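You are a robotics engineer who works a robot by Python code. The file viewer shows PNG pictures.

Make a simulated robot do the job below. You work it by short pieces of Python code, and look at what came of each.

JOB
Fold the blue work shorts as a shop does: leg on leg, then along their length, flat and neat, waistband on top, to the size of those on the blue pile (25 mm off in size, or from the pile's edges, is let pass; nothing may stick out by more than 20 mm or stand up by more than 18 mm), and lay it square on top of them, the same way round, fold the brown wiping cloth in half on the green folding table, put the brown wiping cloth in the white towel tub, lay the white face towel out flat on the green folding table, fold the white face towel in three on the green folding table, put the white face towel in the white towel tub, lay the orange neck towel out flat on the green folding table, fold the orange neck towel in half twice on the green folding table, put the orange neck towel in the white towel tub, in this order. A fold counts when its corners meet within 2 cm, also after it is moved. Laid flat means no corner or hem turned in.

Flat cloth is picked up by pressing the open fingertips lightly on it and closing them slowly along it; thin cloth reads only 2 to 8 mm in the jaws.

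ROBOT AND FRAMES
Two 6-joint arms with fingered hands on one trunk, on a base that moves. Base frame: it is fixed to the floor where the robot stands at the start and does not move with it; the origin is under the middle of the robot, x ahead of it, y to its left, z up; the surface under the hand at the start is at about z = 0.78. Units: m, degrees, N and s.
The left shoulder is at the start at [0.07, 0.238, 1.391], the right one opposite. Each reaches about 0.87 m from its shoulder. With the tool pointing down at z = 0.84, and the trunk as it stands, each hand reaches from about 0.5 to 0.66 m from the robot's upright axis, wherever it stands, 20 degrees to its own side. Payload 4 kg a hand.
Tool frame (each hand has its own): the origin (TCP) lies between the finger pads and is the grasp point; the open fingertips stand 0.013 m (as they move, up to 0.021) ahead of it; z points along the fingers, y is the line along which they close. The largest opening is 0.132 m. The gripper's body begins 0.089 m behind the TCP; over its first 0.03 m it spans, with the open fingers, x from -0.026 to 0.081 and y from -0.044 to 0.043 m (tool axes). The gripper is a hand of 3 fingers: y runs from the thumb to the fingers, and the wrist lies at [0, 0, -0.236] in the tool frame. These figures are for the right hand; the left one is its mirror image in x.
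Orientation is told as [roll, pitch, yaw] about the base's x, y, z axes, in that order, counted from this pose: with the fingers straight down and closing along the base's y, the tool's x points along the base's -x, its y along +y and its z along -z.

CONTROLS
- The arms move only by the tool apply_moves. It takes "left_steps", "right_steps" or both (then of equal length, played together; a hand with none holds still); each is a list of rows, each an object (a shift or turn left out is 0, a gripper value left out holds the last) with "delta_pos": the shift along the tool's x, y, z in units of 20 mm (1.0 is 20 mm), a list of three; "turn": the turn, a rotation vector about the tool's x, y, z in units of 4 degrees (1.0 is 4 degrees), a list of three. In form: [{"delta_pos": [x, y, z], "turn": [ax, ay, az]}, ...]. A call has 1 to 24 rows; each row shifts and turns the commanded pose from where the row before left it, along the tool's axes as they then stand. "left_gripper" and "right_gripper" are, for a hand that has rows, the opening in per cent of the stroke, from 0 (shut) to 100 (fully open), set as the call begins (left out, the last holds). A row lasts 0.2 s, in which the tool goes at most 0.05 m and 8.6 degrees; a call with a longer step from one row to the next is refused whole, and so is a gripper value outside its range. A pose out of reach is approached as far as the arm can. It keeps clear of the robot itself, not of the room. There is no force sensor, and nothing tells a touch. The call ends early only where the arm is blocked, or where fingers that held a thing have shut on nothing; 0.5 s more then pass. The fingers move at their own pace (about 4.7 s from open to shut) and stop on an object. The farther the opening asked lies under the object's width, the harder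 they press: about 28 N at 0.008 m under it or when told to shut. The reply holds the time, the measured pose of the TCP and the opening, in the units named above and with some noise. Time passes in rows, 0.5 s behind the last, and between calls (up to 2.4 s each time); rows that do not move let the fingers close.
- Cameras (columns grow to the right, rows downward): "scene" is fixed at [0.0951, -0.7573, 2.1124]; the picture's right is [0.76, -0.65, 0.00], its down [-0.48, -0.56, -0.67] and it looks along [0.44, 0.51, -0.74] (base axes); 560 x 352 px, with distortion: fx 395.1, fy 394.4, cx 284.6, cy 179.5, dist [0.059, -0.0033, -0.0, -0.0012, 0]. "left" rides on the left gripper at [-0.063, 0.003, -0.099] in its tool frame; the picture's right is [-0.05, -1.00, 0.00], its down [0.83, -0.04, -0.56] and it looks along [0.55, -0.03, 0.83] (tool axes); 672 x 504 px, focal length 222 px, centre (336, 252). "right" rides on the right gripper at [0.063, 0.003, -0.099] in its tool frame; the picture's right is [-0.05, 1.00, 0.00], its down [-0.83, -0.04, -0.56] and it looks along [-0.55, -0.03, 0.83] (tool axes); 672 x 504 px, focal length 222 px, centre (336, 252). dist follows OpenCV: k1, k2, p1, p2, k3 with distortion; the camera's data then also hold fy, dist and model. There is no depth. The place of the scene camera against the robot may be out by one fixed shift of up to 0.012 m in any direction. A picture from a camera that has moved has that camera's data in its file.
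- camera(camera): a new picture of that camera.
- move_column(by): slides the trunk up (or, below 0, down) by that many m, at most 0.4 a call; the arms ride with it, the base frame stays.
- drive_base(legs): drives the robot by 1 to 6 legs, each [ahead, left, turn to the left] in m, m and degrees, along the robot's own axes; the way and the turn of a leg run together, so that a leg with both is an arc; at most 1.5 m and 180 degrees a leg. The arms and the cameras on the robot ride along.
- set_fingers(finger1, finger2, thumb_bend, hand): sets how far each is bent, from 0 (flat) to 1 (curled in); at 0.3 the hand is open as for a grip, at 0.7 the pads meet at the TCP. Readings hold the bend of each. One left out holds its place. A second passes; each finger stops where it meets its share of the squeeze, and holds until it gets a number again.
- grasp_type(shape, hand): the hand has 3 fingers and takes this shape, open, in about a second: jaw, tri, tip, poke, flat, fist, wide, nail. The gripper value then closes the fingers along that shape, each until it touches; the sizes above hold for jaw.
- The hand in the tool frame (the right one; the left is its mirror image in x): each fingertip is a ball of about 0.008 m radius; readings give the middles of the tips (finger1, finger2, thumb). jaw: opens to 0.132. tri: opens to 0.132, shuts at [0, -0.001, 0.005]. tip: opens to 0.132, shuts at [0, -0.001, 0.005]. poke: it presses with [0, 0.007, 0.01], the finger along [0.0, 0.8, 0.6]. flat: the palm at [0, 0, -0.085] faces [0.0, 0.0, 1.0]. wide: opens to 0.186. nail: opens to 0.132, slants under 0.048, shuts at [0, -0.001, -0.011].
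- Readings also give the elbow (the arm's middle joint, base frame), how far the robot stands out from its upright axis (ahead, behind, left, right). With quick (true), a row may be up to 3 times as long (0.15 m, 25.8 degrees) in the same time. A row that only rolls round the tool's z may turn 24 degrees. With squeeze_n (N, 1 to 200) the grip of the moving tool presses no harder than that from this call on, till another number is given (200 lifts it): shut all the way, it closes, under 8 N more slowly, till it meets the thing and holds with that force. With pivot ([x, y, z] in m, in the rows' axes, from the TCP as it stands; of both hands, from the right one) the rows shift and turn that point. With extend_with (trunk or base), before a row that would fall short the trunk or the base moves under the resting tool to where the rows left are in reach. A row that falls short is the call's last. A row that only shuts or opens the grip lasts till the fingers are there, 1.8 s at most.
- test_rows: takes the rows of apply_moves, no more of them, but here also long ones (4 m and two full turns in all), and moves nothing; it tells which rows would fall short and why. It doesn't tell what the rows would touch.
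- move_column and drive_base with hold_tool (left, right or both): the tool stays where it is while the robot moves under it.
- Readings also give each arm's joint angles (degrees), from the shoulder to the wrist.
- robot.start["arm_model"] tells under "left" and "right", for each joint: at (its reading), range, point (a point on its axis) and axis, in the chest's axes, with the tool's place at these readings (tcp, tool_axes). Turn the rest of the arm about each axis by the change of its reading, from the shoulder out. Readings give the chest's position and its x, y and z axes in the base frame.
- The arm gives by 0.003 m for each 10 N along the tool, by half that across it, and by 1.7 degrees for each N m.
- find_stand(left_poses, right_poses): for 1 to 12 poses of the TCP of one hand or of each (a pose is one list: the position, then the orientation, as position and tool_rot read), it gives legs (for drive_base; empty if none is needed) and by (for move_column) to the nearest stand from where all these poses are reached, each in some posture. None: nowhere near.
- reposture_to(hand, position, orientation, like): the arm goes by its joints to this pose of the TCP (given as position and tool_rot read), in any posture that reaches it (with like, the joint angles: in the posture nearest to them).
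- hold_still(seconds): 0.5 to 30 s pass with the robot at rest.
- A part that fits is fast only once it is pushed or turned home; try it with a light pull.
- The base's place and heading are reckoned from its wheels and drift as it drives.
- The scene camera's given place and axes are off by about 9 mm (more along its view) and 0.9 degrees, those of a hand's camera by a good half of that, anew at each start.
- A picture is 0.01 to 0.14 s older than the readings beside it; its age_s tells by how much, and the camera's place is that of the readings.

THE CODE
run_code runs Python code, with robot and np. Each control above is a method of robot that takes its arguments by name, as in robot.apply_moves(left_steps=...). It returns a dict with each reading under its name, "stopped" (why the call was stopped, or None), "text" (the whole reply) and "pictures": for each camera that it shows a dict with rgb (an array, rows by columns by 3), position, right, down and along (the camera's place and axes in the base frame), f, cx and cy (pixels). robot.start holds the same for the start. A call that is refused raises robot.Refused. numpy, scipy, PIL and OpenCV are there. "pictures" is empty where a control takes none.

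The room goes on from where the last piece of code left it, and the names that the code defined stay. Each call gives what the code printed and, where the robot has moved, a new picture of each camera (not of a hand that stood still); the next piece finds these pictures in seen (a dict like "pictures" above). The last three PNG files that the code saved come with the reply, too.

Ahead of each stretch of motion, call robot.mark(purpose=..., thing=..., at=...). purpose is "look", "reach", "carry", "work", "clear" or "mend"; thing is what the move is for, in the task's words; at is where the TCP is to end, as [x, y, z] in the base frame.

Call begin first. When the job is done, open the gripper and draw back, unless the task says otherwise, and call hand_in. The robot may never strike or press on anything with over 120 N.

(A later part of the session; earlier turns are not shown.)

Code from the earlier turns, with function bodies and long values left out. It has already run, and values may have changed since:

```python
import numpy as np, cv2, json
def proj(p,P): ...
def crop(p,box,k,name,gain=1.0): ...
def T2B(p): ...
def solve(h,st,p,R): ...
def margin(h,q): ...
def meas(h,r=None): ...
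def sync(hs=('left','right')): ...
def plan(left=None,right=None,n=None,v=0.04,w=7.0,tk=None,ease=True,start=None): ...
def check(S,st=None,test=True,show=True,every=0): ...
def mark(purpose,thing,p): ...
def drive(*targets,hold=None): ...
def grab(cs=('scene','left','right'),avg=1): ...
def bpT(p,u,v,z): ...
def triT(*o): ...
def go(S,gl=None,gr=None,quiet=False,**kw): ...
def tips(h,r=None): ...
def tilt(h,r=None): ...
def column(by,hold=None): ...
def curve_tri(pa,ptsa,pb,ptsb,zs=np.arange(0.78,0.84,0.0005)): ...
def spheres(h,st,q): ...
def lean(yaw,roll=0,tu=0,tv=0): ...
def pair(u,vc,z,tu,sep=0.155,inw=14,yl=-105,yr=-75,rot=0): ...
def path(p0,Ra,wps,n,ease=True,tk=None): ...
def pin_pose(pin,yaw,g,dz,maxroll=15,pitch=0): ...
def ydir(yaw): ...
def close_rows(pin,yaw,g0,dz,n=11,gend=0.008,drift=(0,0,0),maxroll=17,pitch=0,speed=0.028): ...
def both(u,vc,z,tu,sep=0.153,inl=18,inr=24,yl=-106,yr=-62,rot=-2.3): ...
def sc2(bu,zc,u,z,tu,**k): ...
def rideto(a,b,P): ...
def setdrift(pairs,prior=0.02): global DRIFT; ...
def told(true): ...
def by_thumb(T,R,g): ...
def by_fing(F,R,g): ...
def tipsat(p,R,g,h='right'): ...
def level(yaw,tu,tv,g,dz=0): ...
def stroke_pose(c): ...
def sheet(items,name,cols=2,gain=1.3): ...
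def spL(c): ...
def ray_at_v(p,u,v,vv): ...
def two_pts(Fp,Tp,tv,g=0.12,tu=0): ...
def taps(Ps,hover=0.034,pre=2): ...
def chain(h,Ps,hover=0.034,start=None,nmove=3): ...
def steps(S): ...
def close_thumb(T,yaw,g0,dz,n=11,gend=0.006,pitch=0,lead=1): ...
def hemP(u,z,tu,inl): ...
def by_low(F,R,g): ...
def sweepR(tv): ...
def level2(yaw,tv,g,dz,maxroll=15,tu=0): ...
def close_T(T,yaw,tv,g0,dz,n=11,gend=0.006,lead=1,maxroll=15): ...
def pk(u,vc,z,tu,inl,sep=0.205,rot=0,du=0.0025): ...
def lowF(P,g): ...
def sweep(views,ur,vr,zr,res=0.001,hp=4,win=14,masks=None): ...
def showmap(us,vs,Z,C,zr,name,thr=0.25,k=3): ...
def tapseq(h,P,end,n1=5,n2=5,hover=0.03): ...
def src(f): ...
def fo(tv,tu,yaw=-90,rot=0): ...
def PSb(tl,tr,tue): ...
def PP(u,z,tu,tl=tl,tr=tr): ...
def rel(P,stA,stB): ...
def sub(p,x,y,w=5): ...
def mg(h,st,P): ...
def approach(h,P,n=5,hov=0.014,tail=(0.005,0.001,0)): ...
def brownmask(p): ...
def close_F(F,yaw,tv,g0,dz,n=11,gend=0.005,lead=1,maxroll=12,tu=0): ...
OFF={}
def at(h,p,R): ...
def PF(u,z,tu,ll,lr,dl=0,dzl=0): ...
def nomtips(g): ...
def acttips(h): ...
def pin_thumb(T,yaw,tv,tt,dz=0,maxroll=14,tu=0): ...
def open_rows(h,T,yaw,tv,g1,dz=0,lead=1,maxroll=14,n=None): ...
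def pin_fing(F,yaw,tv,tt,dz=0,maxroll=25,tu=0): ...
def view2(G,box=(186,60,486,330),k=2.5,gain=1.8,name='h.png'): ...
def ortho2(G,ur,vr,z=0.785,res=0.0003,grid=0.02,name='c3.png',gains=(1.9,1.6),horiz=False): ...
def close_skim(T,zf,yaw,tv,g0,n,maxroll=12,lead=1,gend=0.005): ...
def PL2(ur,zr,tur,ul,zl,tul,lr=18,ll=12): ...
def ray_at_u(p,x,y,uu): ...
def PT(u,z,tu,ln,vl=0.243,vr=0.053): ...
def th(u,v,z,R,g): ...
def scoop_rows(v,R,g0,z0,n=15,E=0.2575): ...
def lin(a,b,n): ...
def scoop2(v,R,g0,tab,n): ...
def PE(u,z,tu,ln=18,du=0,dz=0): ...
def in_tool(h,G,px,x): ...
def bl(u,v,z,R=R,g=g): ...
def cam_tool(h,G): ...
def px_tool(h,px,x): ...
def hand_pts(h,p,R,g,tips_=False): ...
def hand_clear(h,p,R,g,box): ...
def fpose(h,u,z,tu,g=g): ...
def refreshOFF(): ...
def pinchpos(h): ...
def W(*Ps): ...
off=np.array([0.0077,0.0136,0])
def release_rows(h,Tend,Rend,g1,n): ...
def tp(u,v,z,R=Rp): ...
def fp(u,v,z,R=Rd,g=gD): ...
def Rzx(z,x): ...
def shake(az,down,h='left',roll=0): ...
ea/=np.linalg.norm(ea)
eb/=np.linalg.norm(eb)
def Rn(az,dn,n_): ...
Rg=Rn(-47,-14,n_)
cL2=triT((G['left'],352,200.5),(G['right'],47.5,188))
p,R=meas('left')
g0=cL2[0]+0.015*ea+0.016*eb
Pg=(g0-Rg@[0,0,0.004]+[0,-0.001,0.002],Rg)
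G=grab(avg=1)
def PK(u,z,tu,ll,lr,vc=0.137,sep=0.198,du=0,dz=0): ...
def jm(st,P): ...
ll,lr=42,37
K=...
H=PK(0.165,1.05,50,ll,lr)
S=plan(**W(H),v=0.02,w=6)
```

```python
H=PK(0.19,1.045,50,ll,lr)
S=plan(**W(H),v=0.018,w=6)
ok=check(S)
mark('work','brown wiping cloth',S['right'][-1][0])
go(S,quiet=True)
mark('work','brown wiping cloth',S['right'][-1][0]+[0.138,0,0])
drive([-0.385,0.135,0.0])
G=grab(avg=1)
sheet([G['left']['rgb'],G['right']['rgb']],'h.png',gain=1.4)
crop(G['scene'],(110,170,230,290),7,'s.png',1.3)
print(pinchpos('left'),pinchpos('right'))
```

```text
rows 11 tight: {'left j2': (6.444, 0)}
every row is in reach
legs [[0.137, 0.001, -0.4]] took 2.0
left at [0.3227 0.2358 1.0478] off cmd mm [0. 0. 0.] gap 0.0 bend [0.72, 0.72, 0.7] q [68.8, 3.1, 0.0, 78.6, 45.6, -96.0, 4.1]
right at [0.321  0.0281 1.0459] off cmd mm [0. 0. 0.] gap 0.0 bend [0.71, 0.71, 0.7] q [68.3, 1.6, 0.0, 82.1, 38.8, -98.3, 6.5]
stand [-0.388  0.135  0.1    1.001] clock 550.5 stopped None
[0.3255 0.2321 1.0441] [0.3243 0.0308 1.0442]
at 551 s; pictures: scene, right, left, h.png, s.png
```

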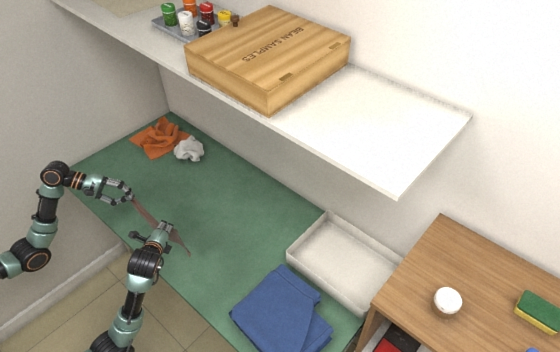

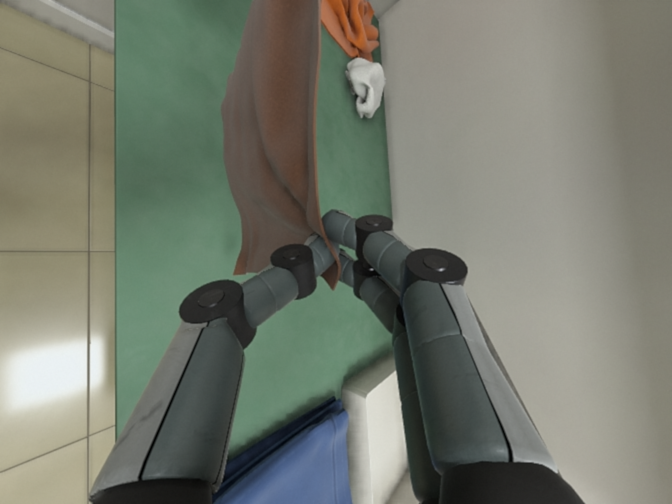

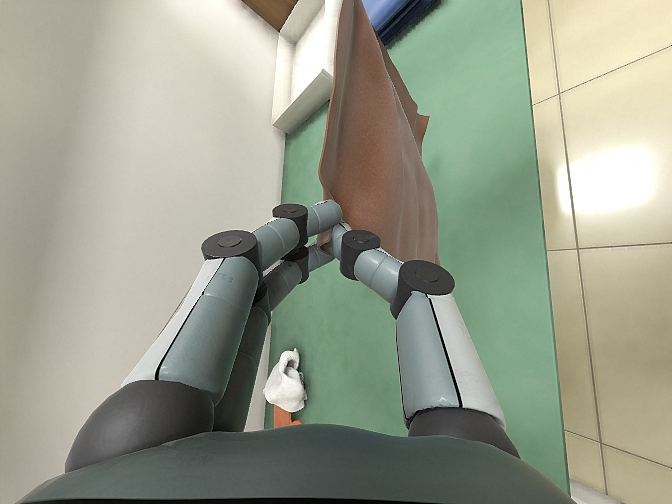

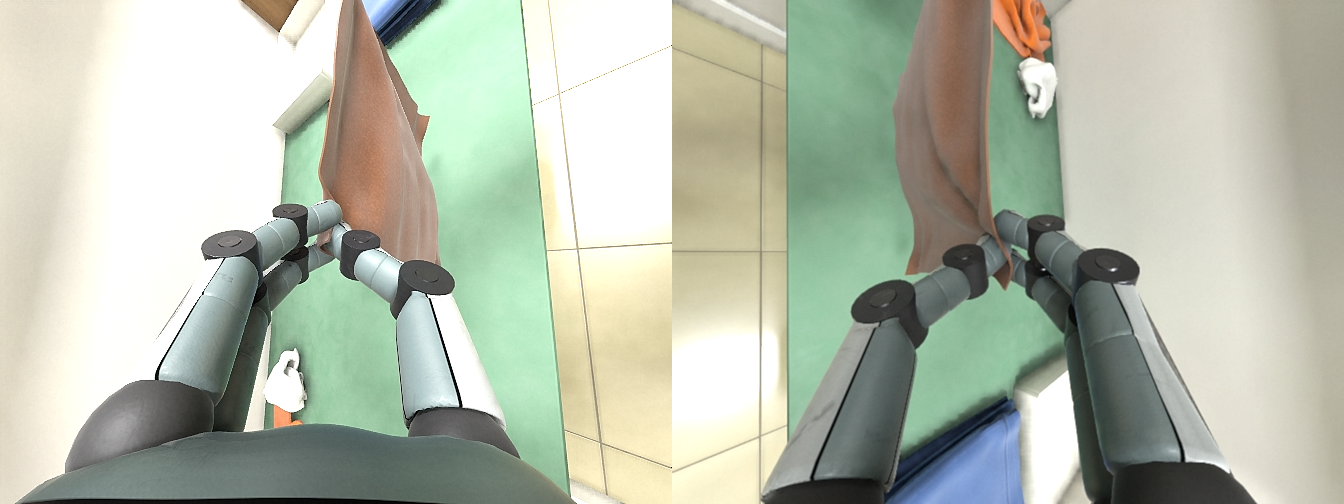

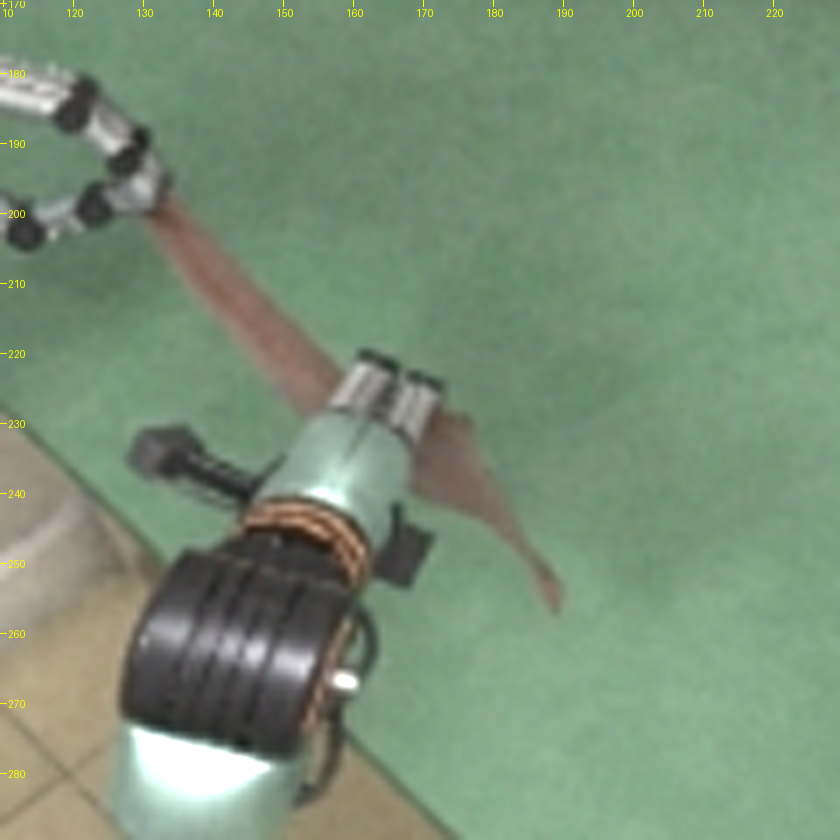

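```python
G=grab(avg=1)
def edge_px(p,y,x0,x1):
    r=p['rgb'][y-1:y+2,x0:x1].astype(float).mean(0); gq=r[:,1]-r[:,0]; d=np.abs(np.diff(gq)); i=d.argmax(); w=d[max(0,i-2):i+3]; return x0+0.5+(np.arange(max(0,i-2),max(0,i-2)+len(w))*w).sum()/w.sum()
for y in(20,120,220,320,400):
    xr=edge_px(G['right'],y,100,130); xl=edge_px(G['left'],y,505,585)
    print(y,bpT(G['right'],xr,y,0.781).round(4),bpT(G['left'],xl,y,0.781).round(4))
crop(G['left'],(290,60,470,310),4,'a.png',1.7); crop(G['right'],(200,40,380,310),4,'b.png',1.7)
```

```text
20 [0.2551 0.3196 0.781 ] [ 0.2588 -0.0936  0.781 ]
120 [0.2548 0.1989 0.781 ] [0.2593 0.0528 0.781 ]
220 [0.255  0.0845 0.781 ] [0.2598 0.1799 0.781 ]
320 [ 0.2548 -0.0244  0.781 ] [0.2603 0.2915 0.781 ]
400 [ 0.2547 -0.1079  0.781 ] [0.2606 0.3713 0.781 ]
at 553 s; pictures: a.png, b.png
```

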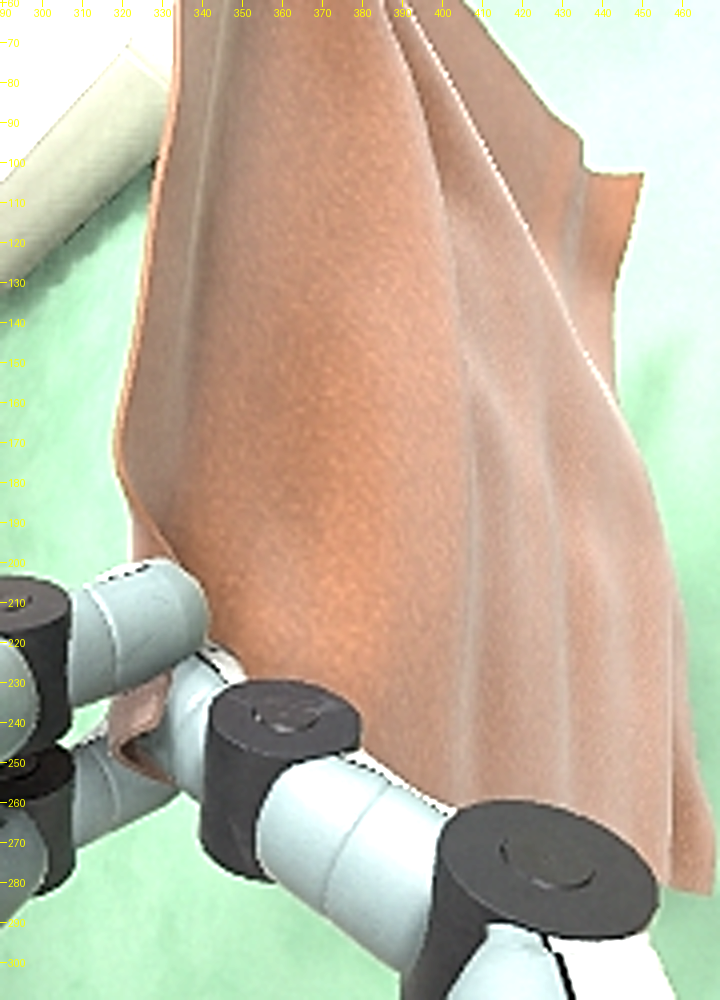

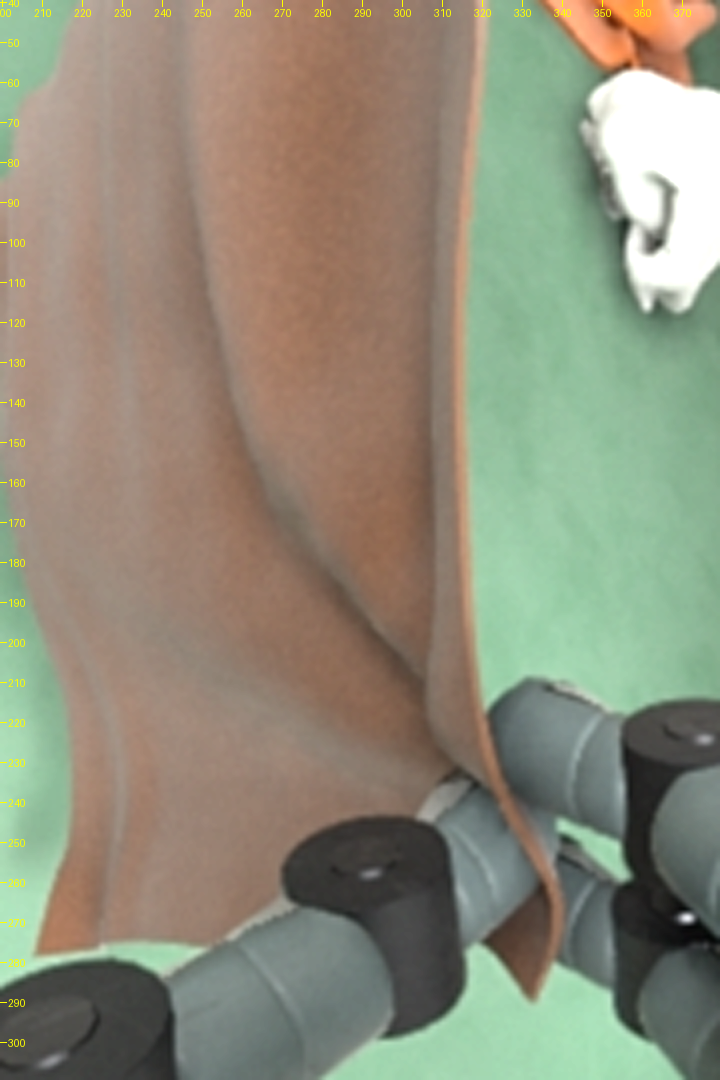

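```python
print('R',triT((G['left'],450,103),(G['right'],208.3,278)))
print('L',triT((G['left'],467.5,283),(G['right'],199,83)),triT((G['left'],467.5,283),(G['right'],204,63)))
G=grab(avg=1)
crop(G['left'],(290,0,490,310),3.5,'a.png',1.7); crop(G['right'],(170,0,370,310),3.5,'b.png',1.7)
```

```text
R (array([0.3328, 0.0143, 0.8345]), array([0.0022, 0.0022]))
L (array([0.3267, 0.2544, 0.8309]), array([0.0003, 0.0003])) (array([0.3196, 0.255 , 0.8629]), array([0.0031, 0.0031]))
at 553 s; pictures: a.png, b.png
```

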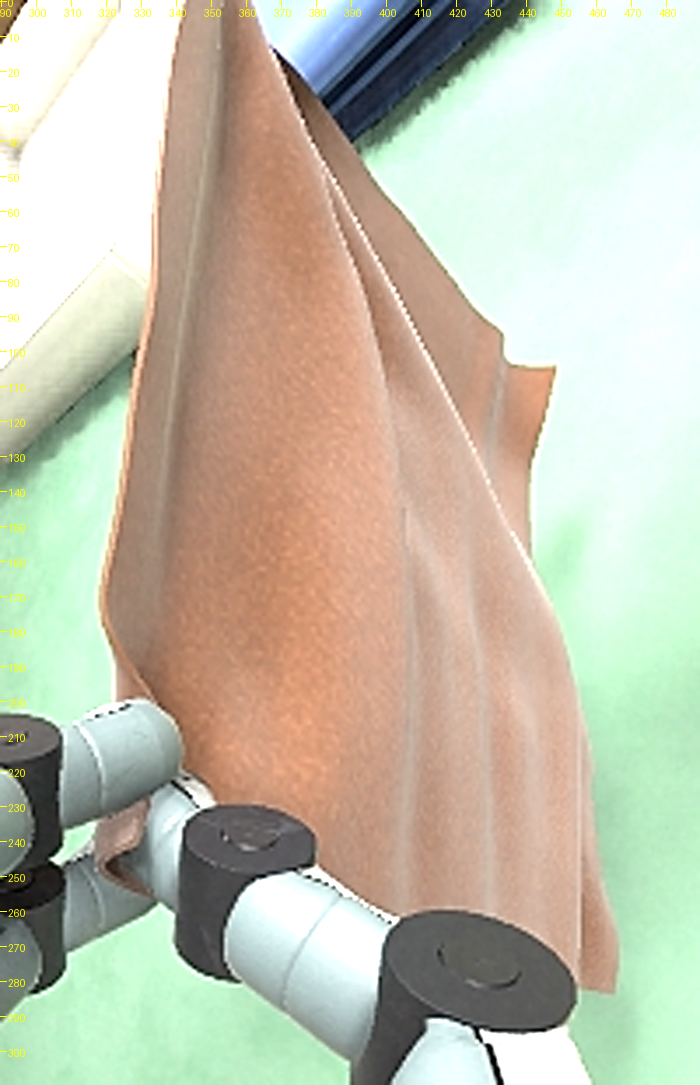

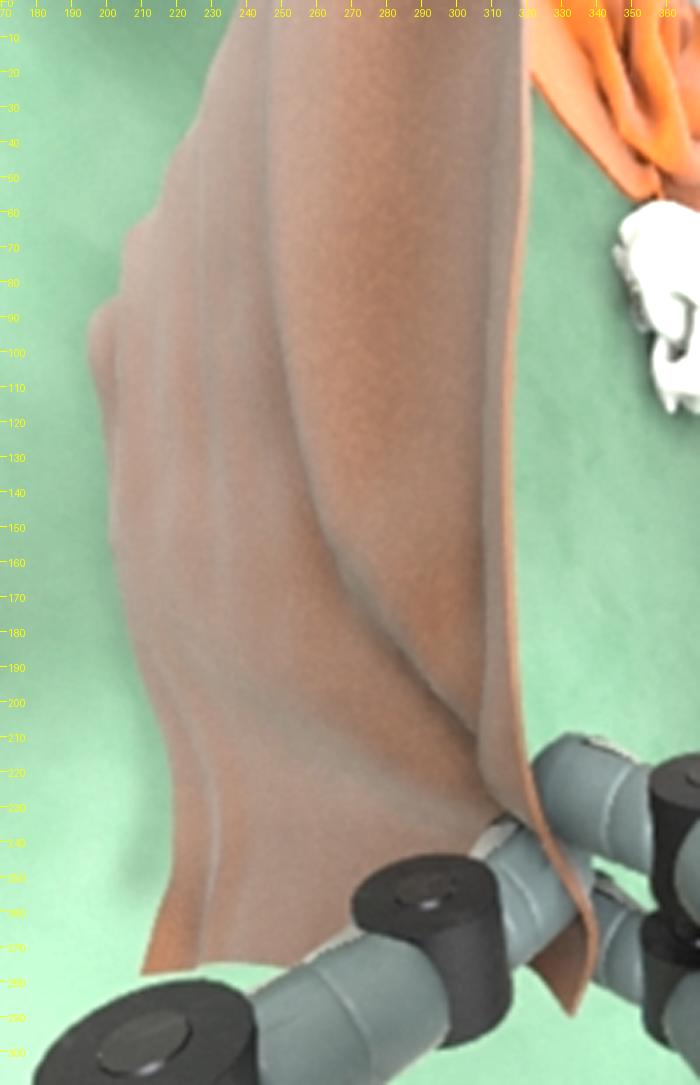

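```python
sync()
def PB(u,z,tu,du=0,dz=0,vc=0.1315,sep=0.203): return PK(u,z,tu,ll,lr,vc,sep,du,dz)
S=plan(**W(PB(0.352,1.02,50),PB(0.352,1.0,50),PB(0.335,0.982,48),PB(0.305,0.965,46),PB(0.280,0.945,43)),v=0.013)
ok=check(S); print(steps(S))
if ok:
    mark('work','brown wiping cloth',S['right'][-1][0])
    go(S)
    G=grab(avg=1)
    sheet([G['left']['rgb'],G['right']['rgb']],'h.png',gain=1.4)
    crop(G['scene'],(110,190,230,300),7,'s.png',1.3)
```

```text
rows 17 tight: {}
every row is in reach
{'left': (np.float64(0.013), np.float64(0.9)), 'right': (np.float64(0.012), np.float64(0.9))}
left at [0.2781 0.2365 0.9492] off cmd mm [ 0.4 -0.1  0.2] gap 0.0 bend [0.72, 0.72, 0.7] q [53.0, 3.9, 0.0, 93.4, 46.7, -99.5, 9.0]
right at [0.2773 0.0277 0.9468] off cmd mm [ 0.3  0.4 -0.3] gap 0.0 bend [0.71, 0.71, 0.7] q [53.1, 2.2, 0.0, 95.7, 40.3, -102.1, 9.6]
stand [-0.388  0.135  0.1    1.001] clock 557.1 stopped None
at 557 s; pictures: scene, right, left, h.png, s.png
```

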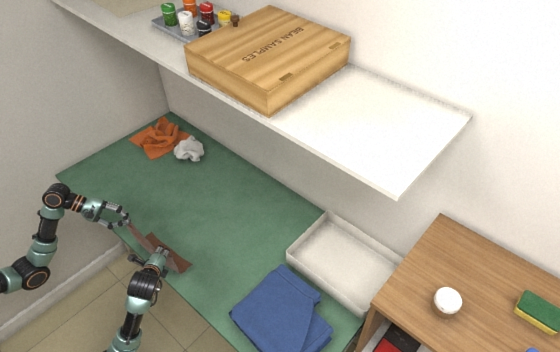

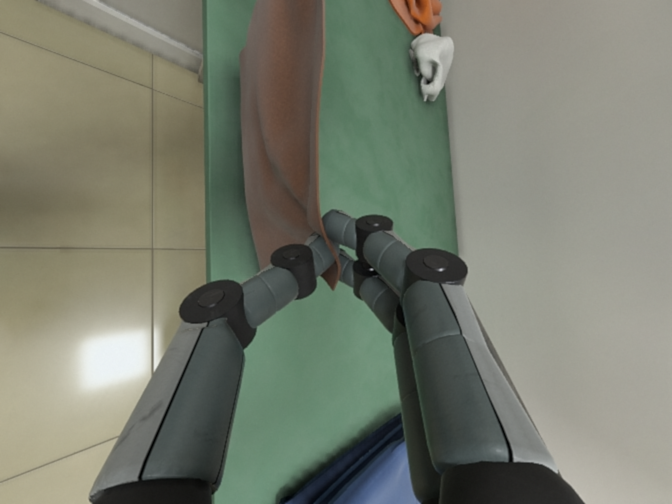

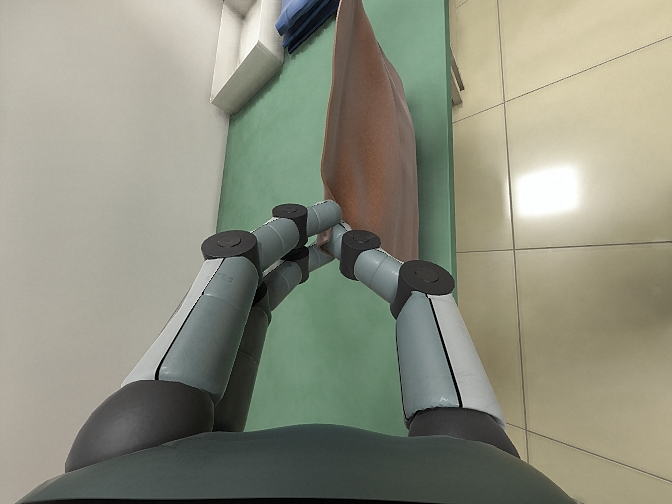

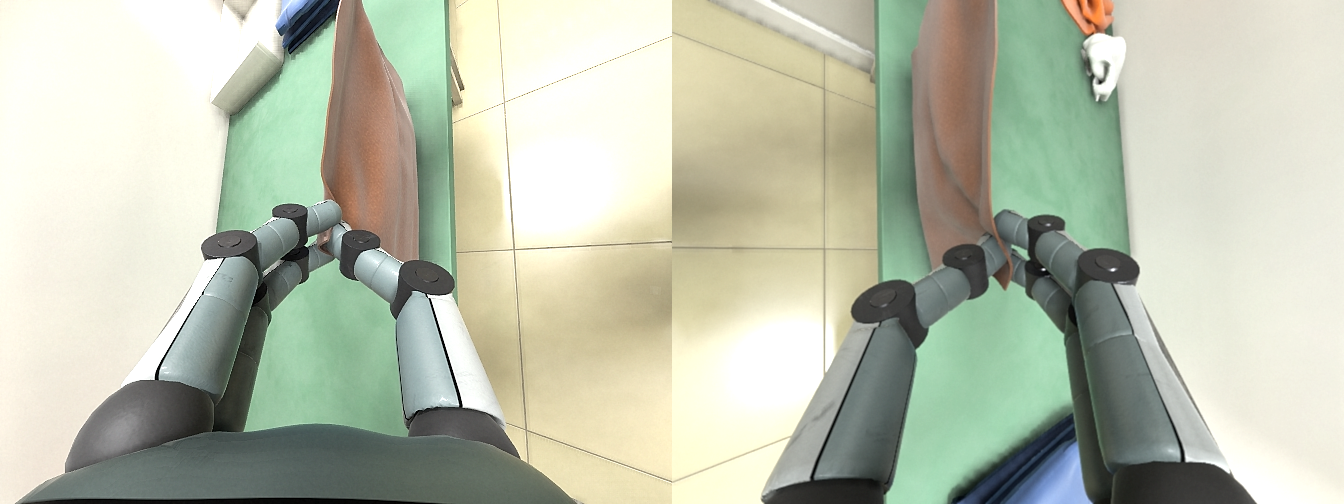

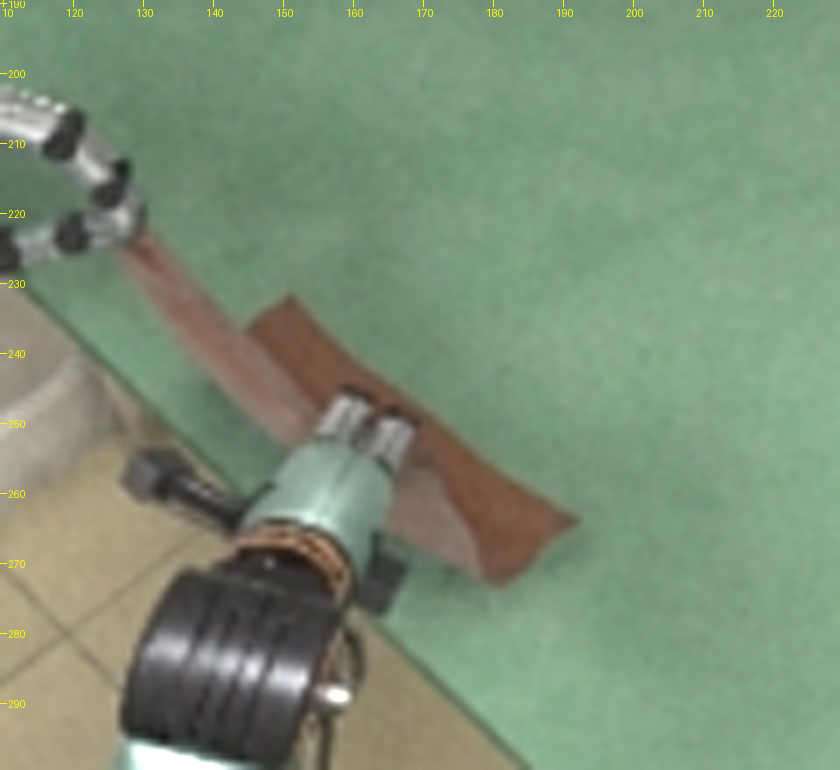

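```python
def scn(G):
    sc=dict(G['scene']); sc['position']=sc['position']+T2B(off); return sc
sc=scn(G)
print('hem corners',bpT(sc,151.2,231.3,0.784).round(4),bpT(sc,192.5,263.8,0.784).round(4),'mid',bpT(sc,170,248,0.784).round(4))
print('edge',bpT(sc,120,238,0.781).round(4),bpT(sc,180,295,0.781).round(4))
print('tips proj',[proj(sc,T2B(t)).round(1) for t in tips('left')])
```

```text
hem corners [0.3573 0.2554 0.784 ] [0.3662 0.0113 0.784 ] mid [0.3558 0.1334 0.784 ]
edge [0.2586 0.3252 0.781 ] [ 0.2547 -0.0512  0.781 ]
tips proj [array([126.5, 222.6]), array([127.2, 220.4]), array([125.7, 222.7])]
at 557 s; pictures: none, as the robot has not moved
```

```python
Ps=[PB(0.261,0.944,43,du=0.008),PB(0.243,0.92,42,du=0.006),PB(0.238,0.895,40,du=0.003),PB(0.254,0.867,33),PB(0.287,0.838,20),PB(0.308,0.814,10)]
S=plan(**W(*Ps),v=0.015)
ok=check(S); print(steps(S))
if ok:
    mark('work','brown wiping cloth',S['right'][-1][0])
    go(S)
    G=grab(avg=2)
    view2(G,box=(156,30,516,360),k=2.2,gain=1.5)
    crop(G['scene'],(110,190,230,300),7,'s.png',1.3)
```

```text
rows 19 tight: {'right j5': (9.004, 12), 'left j5': (11.446, 13)}
every row is in reach
{'left': (np.float64(0.014), np.float64(3.1)), 'right': (np.float64(0.014), np.float64(3.2))}
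left at [0.3088 0.2365 0.8187] off cmd mm [ 0.6 -0.1  0. ] gap 0.0 bend [0.72, 0.72, 0.7] q [62.5, 2.5, 0.0, 54.1, 45.2, -103.0, 9.8]
right at [0.3069 0.0277 0.8171] off cmd mm [ 0.4  0.3 -0.3] gap 0.0 bend [0.71, 0.71, 0.7] q [62.5, 1.3, 0.0, 56.3, 39.4, -105.2, 11.2]
stand [-0.388  0.135  0.1    1.001] clock 561.4 stopped None
at 562 s; pictures: scene, right, left, h.png, s.png
```

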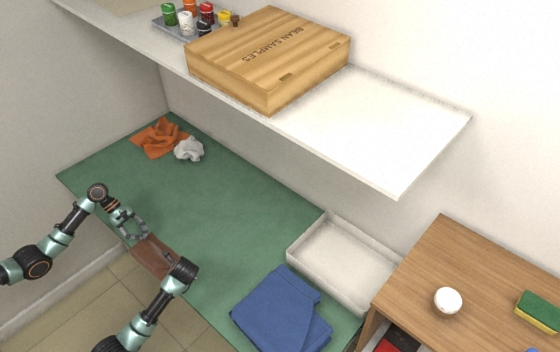

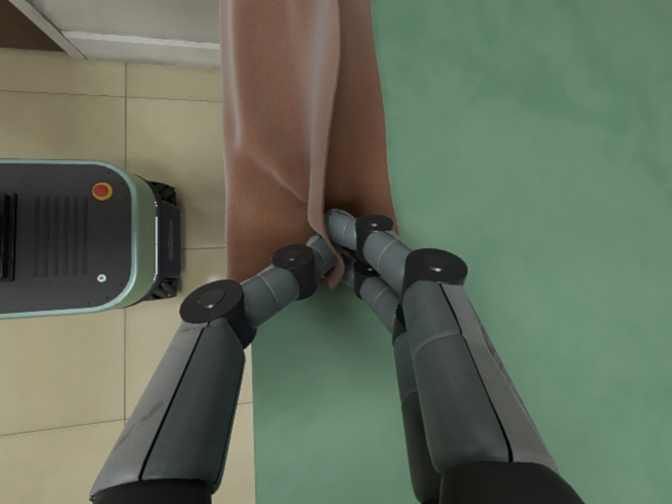

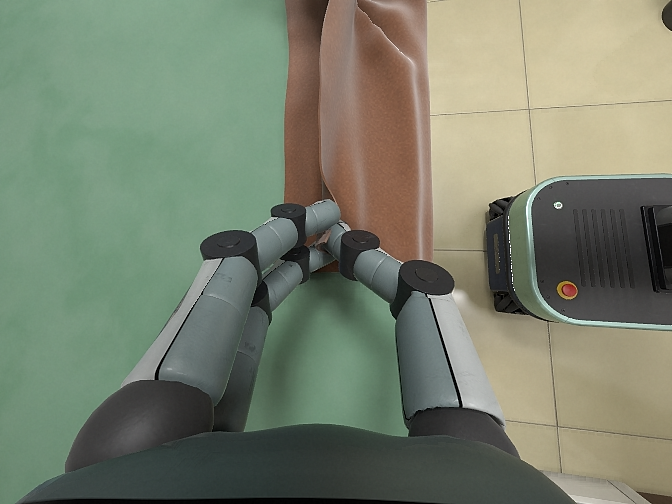

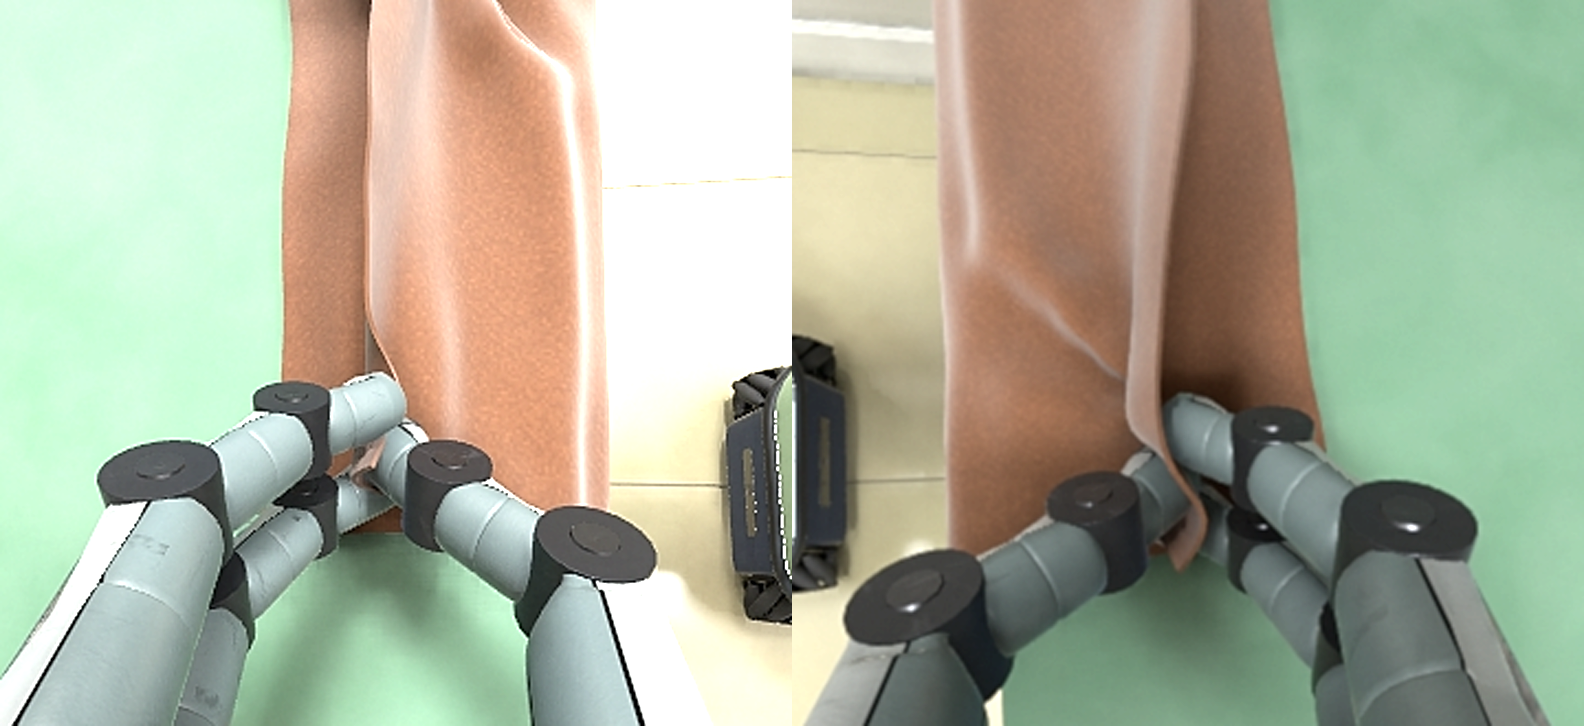

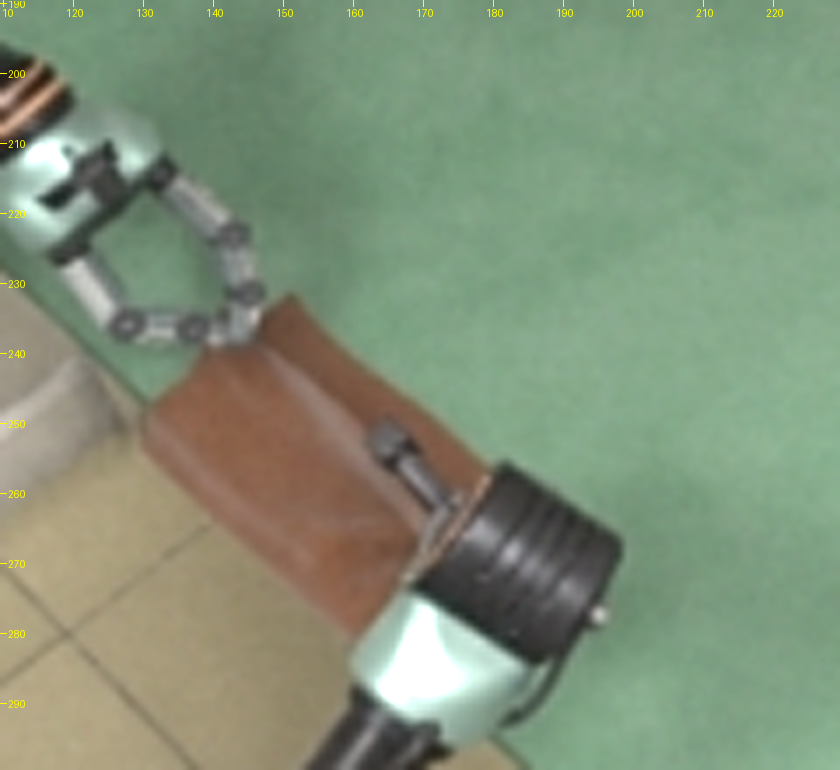

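```python
for nm,cam,pts in(('L hem','left',[(287,20),(284,130),(284,200)]),('R hem','right',[(373,20),(386,130),(397,230)])):
    print(nm,[bpT(G[cam],x,y,0.784).round(4).tolist() for x,y in pts])
print('L side',bpT(G['left'],325,272,0.784).round(4),'R side',bpT(G['right'],322,283,0.784).round(4))
for z in(0.78,0.79,0.80):
    print(z,'fold L',[bpT(G['left'],x,y,z).round(4).tolist() for x,y in[(427,20),(430,130),(433,250)]],'R',[bpT(G['right'],x,y,z).round(4).tolist() for x,y in[(220,20),(223,130),(227,275)]])
print('edge',bpT(G['right'],253,400,0.781).round(4))
print(curve_tri(G['right'],[(220,20),(222,80),(223,130),(226,200)],G['left'],[(426,0),(428,60),(430,130),(433,250)],np.arange(0.76,0.82,0.0005)))
```

```text
L hem [[0.3601, 0.0414, 0.784], [0.3552, 0.1441, 0.784], [0.3509, 0.2012, 0.784]]
R hem [[0.3498, 0.1971, 0.784], [0.3541, 0.1143, 0.784], [0.3573, 0.0426, 0.784]]
L side [0.3177 0.2533 0.784 ] R side [0.3036 0.0094 0.784 ]
0.78 fold L [[0.2461, 0.0537, 0.78], [0.2459, 0.1484, 0.78], [0.2459, 0.2363, 0.78]] R [[0.2433, 0.1904, 0.78], [0.2435, 0.1131, 0.78], [0.2439, 0.0179, 0.78]]
0.79 fold L [[0.2488, 0.0672, 0.79], [0.2487, 0.1557, 0.79], [0.2487, 0.238, 0.79]] R [[0.2466, 0.1791, 0.79], [0.2469, 0.107, 0.79], [0.2472, 0.0181, 0.79]]
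0.8 fold L [[0.2516, 0.0806, 0.8], [0.2515, 0.1631, 0.8], [0.2515, 0.2396, 0.8]] R [[0.25, 0.1678, 0.8], [0.2502, 0.1008, 0.8], [0.2506, 0.0183, 0.8]]
edge [ 0.2577 -0.06    0.781 ]
[[0.2566 0.1457 0.8195 0.8148]
 [0.2568 0.1142 0.8195 0.569 ]
 [0.2561 0.09   0.8175 1.154 ]
 [0.2501 0.0609 0.7975 1.6425]]
at 562 s; pictures: none, as the robot has not moved
```

```python
Ps=[PB(0.285,0.85,22),PB(0.25,0.90,38),PB(0.214,0.934,47,du=0.009)]
S=plan(**W(*Ps),v=0.02)
ok=check(S); print(steps(S))
if ok:
    mark('work','brown wiping cloth',S['right'][-1][0])
    go(S)
    G=grab(avg=2)
    crop(G['scene'],(100,190,220,300),7,'s.png',1.3)
```

```text
rows 11 tight: {'right j5': (8.714, 3), 'left j5': (11.223, 3)}
every row is in reach
{'left': (np.float64(0.018), np.float64(4.7)), 'right': (np.float64(0.018), np.float64(4.8))}
left at [0.221  0.2365 0.9373] off cmd mm [ 0.6 -0.2 -0.6] gap 0.0 bend [0.72, 0.72, 0.7] q [43.4, 5.4, 0.0, 110.2, 48.7, -100.8, 12.5]
right at [0.2111 0.0276 0.9354] off cmd mm [ 0.3  0.2 -0.5] gap 0.0 bend [0.71, 0.71, 0.7] q [42.8, 3.4, 0.0, 114.5, 42.3, -105.0, 13.6]
stand [-0.388  0.135  0.1    1.001] clock 565.9 stopped None
at 566 s; pictures: scene, right, left, s.png
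```

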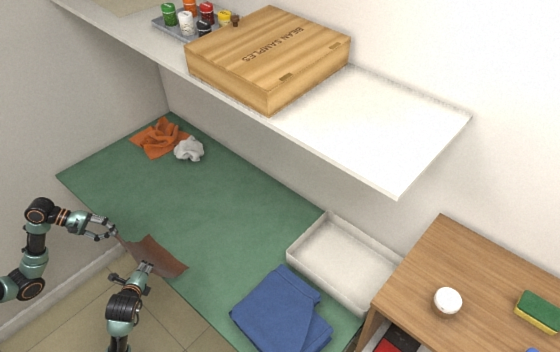

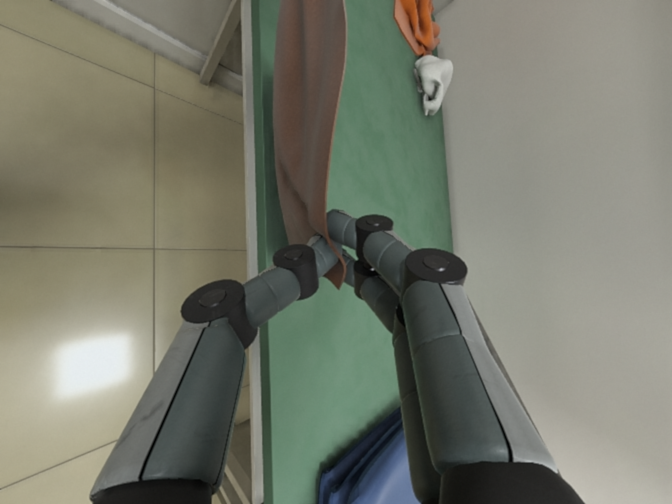

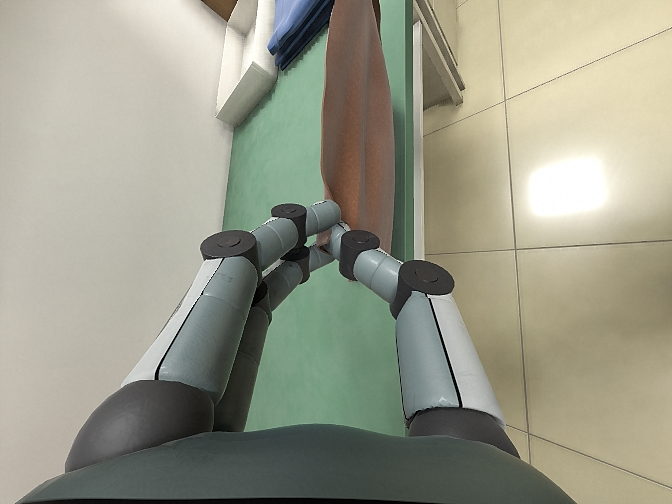

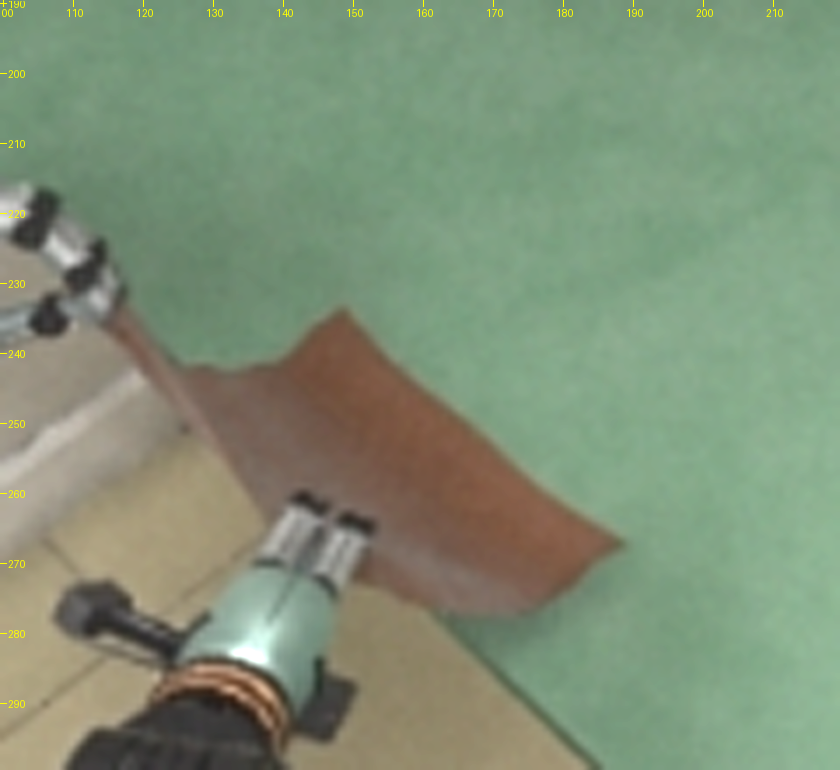

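```python
sc=scn(G)
print('hem corners',bpT(sc,148.6,233.3,0.784).round(4),bpT(sc,189,267.2,0.784).round(4),'mid',bpT(sc,168,251,0.784).round(4))
```

```text
hem corners [0.3446 0.2552 0.784 ] [0.348  0.0101 0.784 ] mid [0.3421 0.1283 0.784 ]
at 566 s; pictures: none, as the robot has not moved
```

```python
Pa=PB(0.205,0.934,47,du=0.011)
S0=plan(**W(Pa),n=2,ease=0.5)
Ps=[PB(0.213,0.90,44,du=0.006),PB(0.234,0.867,35,du=0.002),PB(0.268,0.838,21),PB(0.292,0.812,10)]
S=plan(**W(*Ps),v=0.015,start=Pa); S={h:S0[h]+S[h] for h in S}
ok=check(S); print(steps(S))
if ok:
    mark('work','brown wiping cloth',S['right'][-1][0])
    go(S)
    G=grab(avg=2)
    view2(G,box=(226,130,476,330),k=3.2,gain=1.5)
    crop(G['scene'],(110,190,230,300),7,'s.png',1.3)
```

```text
rows 16 tight: {'right j5': (7.13, 11), 'left j5': (9.639, 12)}
every row is in reach
{'left': (np.float64(0.014), np.float64(4.2)), 'right': (np.float64(0.014), np.float64(4.2))}
left at [0.2926 0.237  0.8161] off cmd mm [ 0.4  0.4 -0.6] gap 0.0 bend [0.72, 0.72, 0.7] q [58.7, 2.6, 0.0, 61.3, 45.8, -105.5, 12.4]
right at [0.2907 0.0281 0.8158] off cmd mm [0.1 0.7 0.4] gap 0.0 bend [0.7, 0.71, 0.7] q [58.8, 1.3, 0.0, 63.7, 40.1, -107.8, 13.2]
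stand [-0.388  0.135  0.1    1.001] clock 569.9 stopped None
at 570 s; pictures: scene, right, left, h.png, s.png
```

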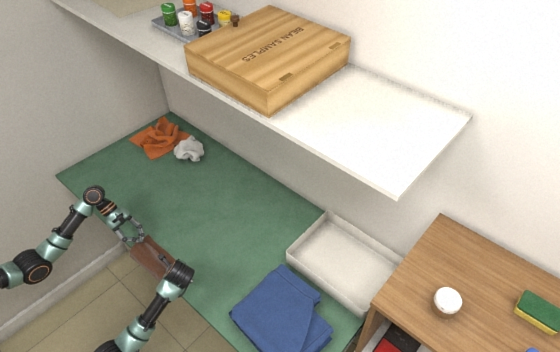

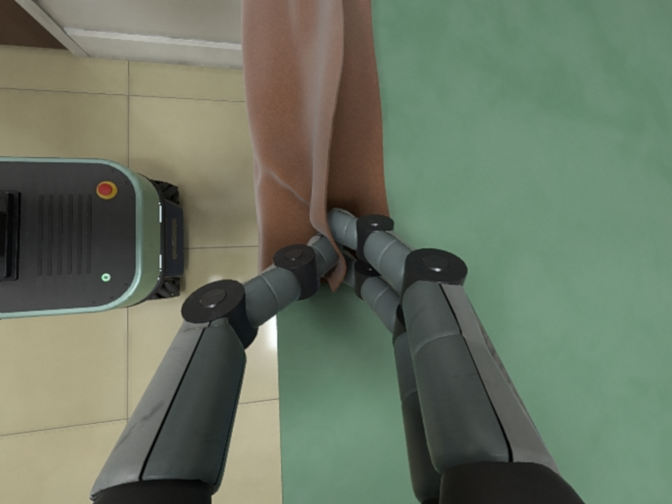

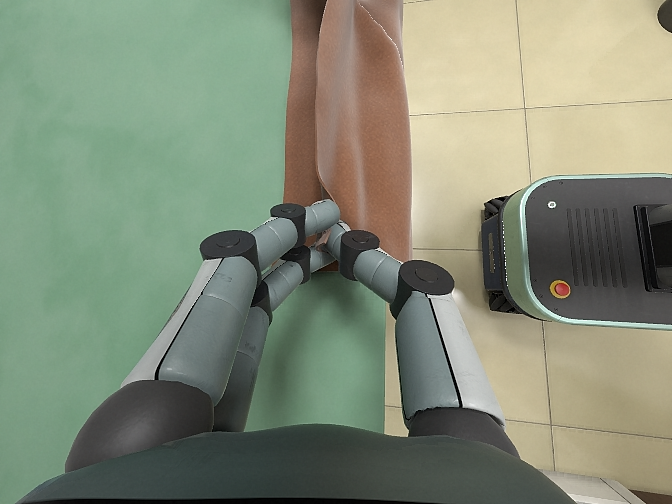

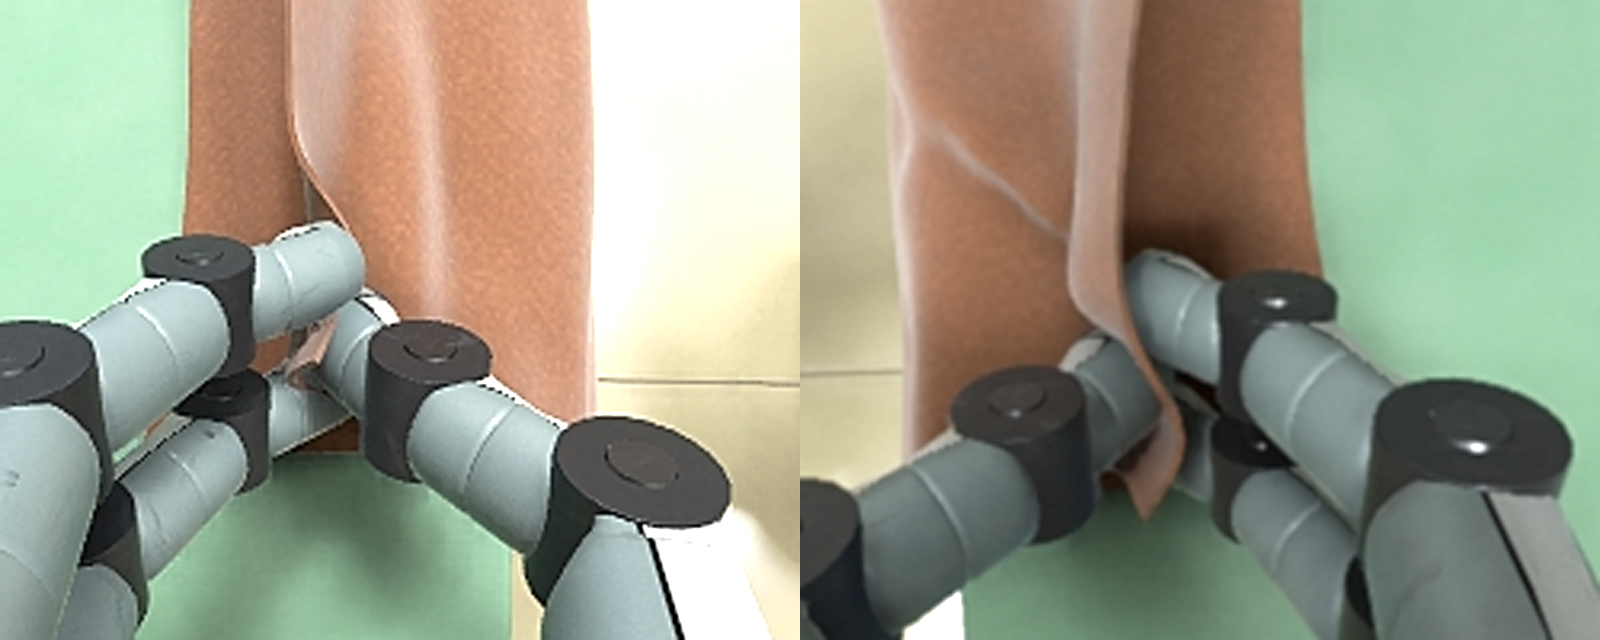

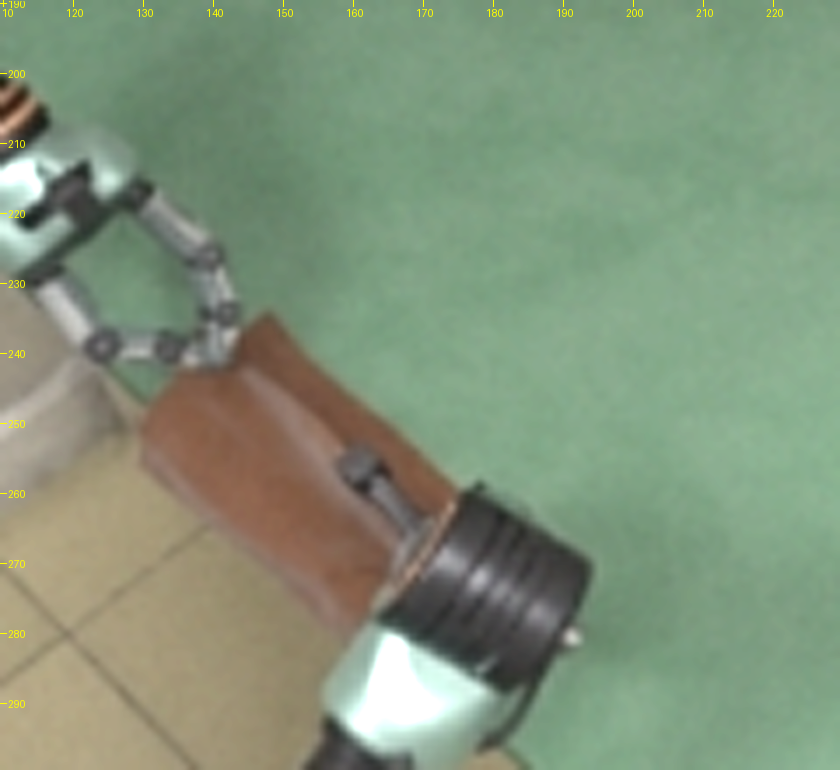

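```python
for nm,cam,pts in(('L hem','left',[(291,20),(286,130),(284,200),(272,266)]),('R hem','right',[(373,20),(382,130),(389,213)])):
    print(nm,[bpT(G[cam],x,y,0.784).round(4).tolist() for x,y in pts])
print('L side',bpT(G['left'],325,271.5,0.784).round(4),'R side',bpT(G['right'],324,281,0.784).round(4))
for z in(0.76,0.77,0.78):
    print(z,'fold L',[bpT(G['left'],x,y,z).round(4).tolist() for x,y in[(403,20),(409,130),(412,250)]],'R',[bpT(G['right'],x,y,z).round(4).tolist() for x,y in[(242,20),(250,130),(259,270)]])
sc=scn(G); print(bpT(sc,147.8,234,0.784).round(4))
print(pinchpos('left'),pinchpos('right'),tips('left'),tips('right'))
for x in(0.005,0.01,0.015): 
    p,R=meas('right'); print('R tip',(p+R@in_tool('right',G,(333.5,293),-x)).round(4))
```

```text
L hem [[0.3391, 0.0468, 0.784], [0.3362, 0.1468, 0.784], [0.3337, 0.2027, 0.784], [0.3389, 0.2509, 0.784]]
R hem [[0.3326, 0.1962, 0.784], [0.3342, 0.1142, 0.784], [0.3356, 0.0552, 0.784]]
L side [0.301  0.2536 0.784 ] R side [0.2887 0.0114 0.784 ]
0.76 fold L [[0.2455, 0.028, 0.76], [0.2412, 0.135, 0.76], [0.2398, 0.2342, 0.76]] R [[0.2366, 0.2131, 0.76], [0.2402, 0.1255, 0.76], [0.2437, 0.0204, 0.76]]
0.77 fold L [[0.2471, 0.0415, 0.77], [0.243, 0.1424, 0.77], [0.2417, 0.2357, 0.77]] R [[0.239, 0.2017, 0.77], [0.2424, 0.1194, 0.77], [0.2457, 0.0204, 0.77]]
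0.78 fold L [[0.2487, 0.0551, 0.78], [0.2449, 0.1497, 0.78], [0.2436, 0.2373, 0.78]] R [[0.2414, 0.1903, 0.78], [0.2446, 0.1132, 0.78], [0.2476, 0.0205, 0.78]]
[0.3404 0.2548 0.784 ]
[0.2924 0.2334 0.8114] [0.2921 0.0307 0.8124] [[0.2944 0.2249 0.8207]
 [0.2965 0.2419 0.8041]
 [0.2902 0.2349 0.8126]] [[0.2964 0.0421 0.8185]
 [0.2977 0.0223 0.8045]
 [0.2899 0.0289 0.8145]]
R tip [0.2885 0.0094 0.8322]
R tip [0.2894 0.0085 0.8251]
R tip [0.2903 0.0076 0.818 ]
at 570 s; pictures: none, as the robot has not moved
```

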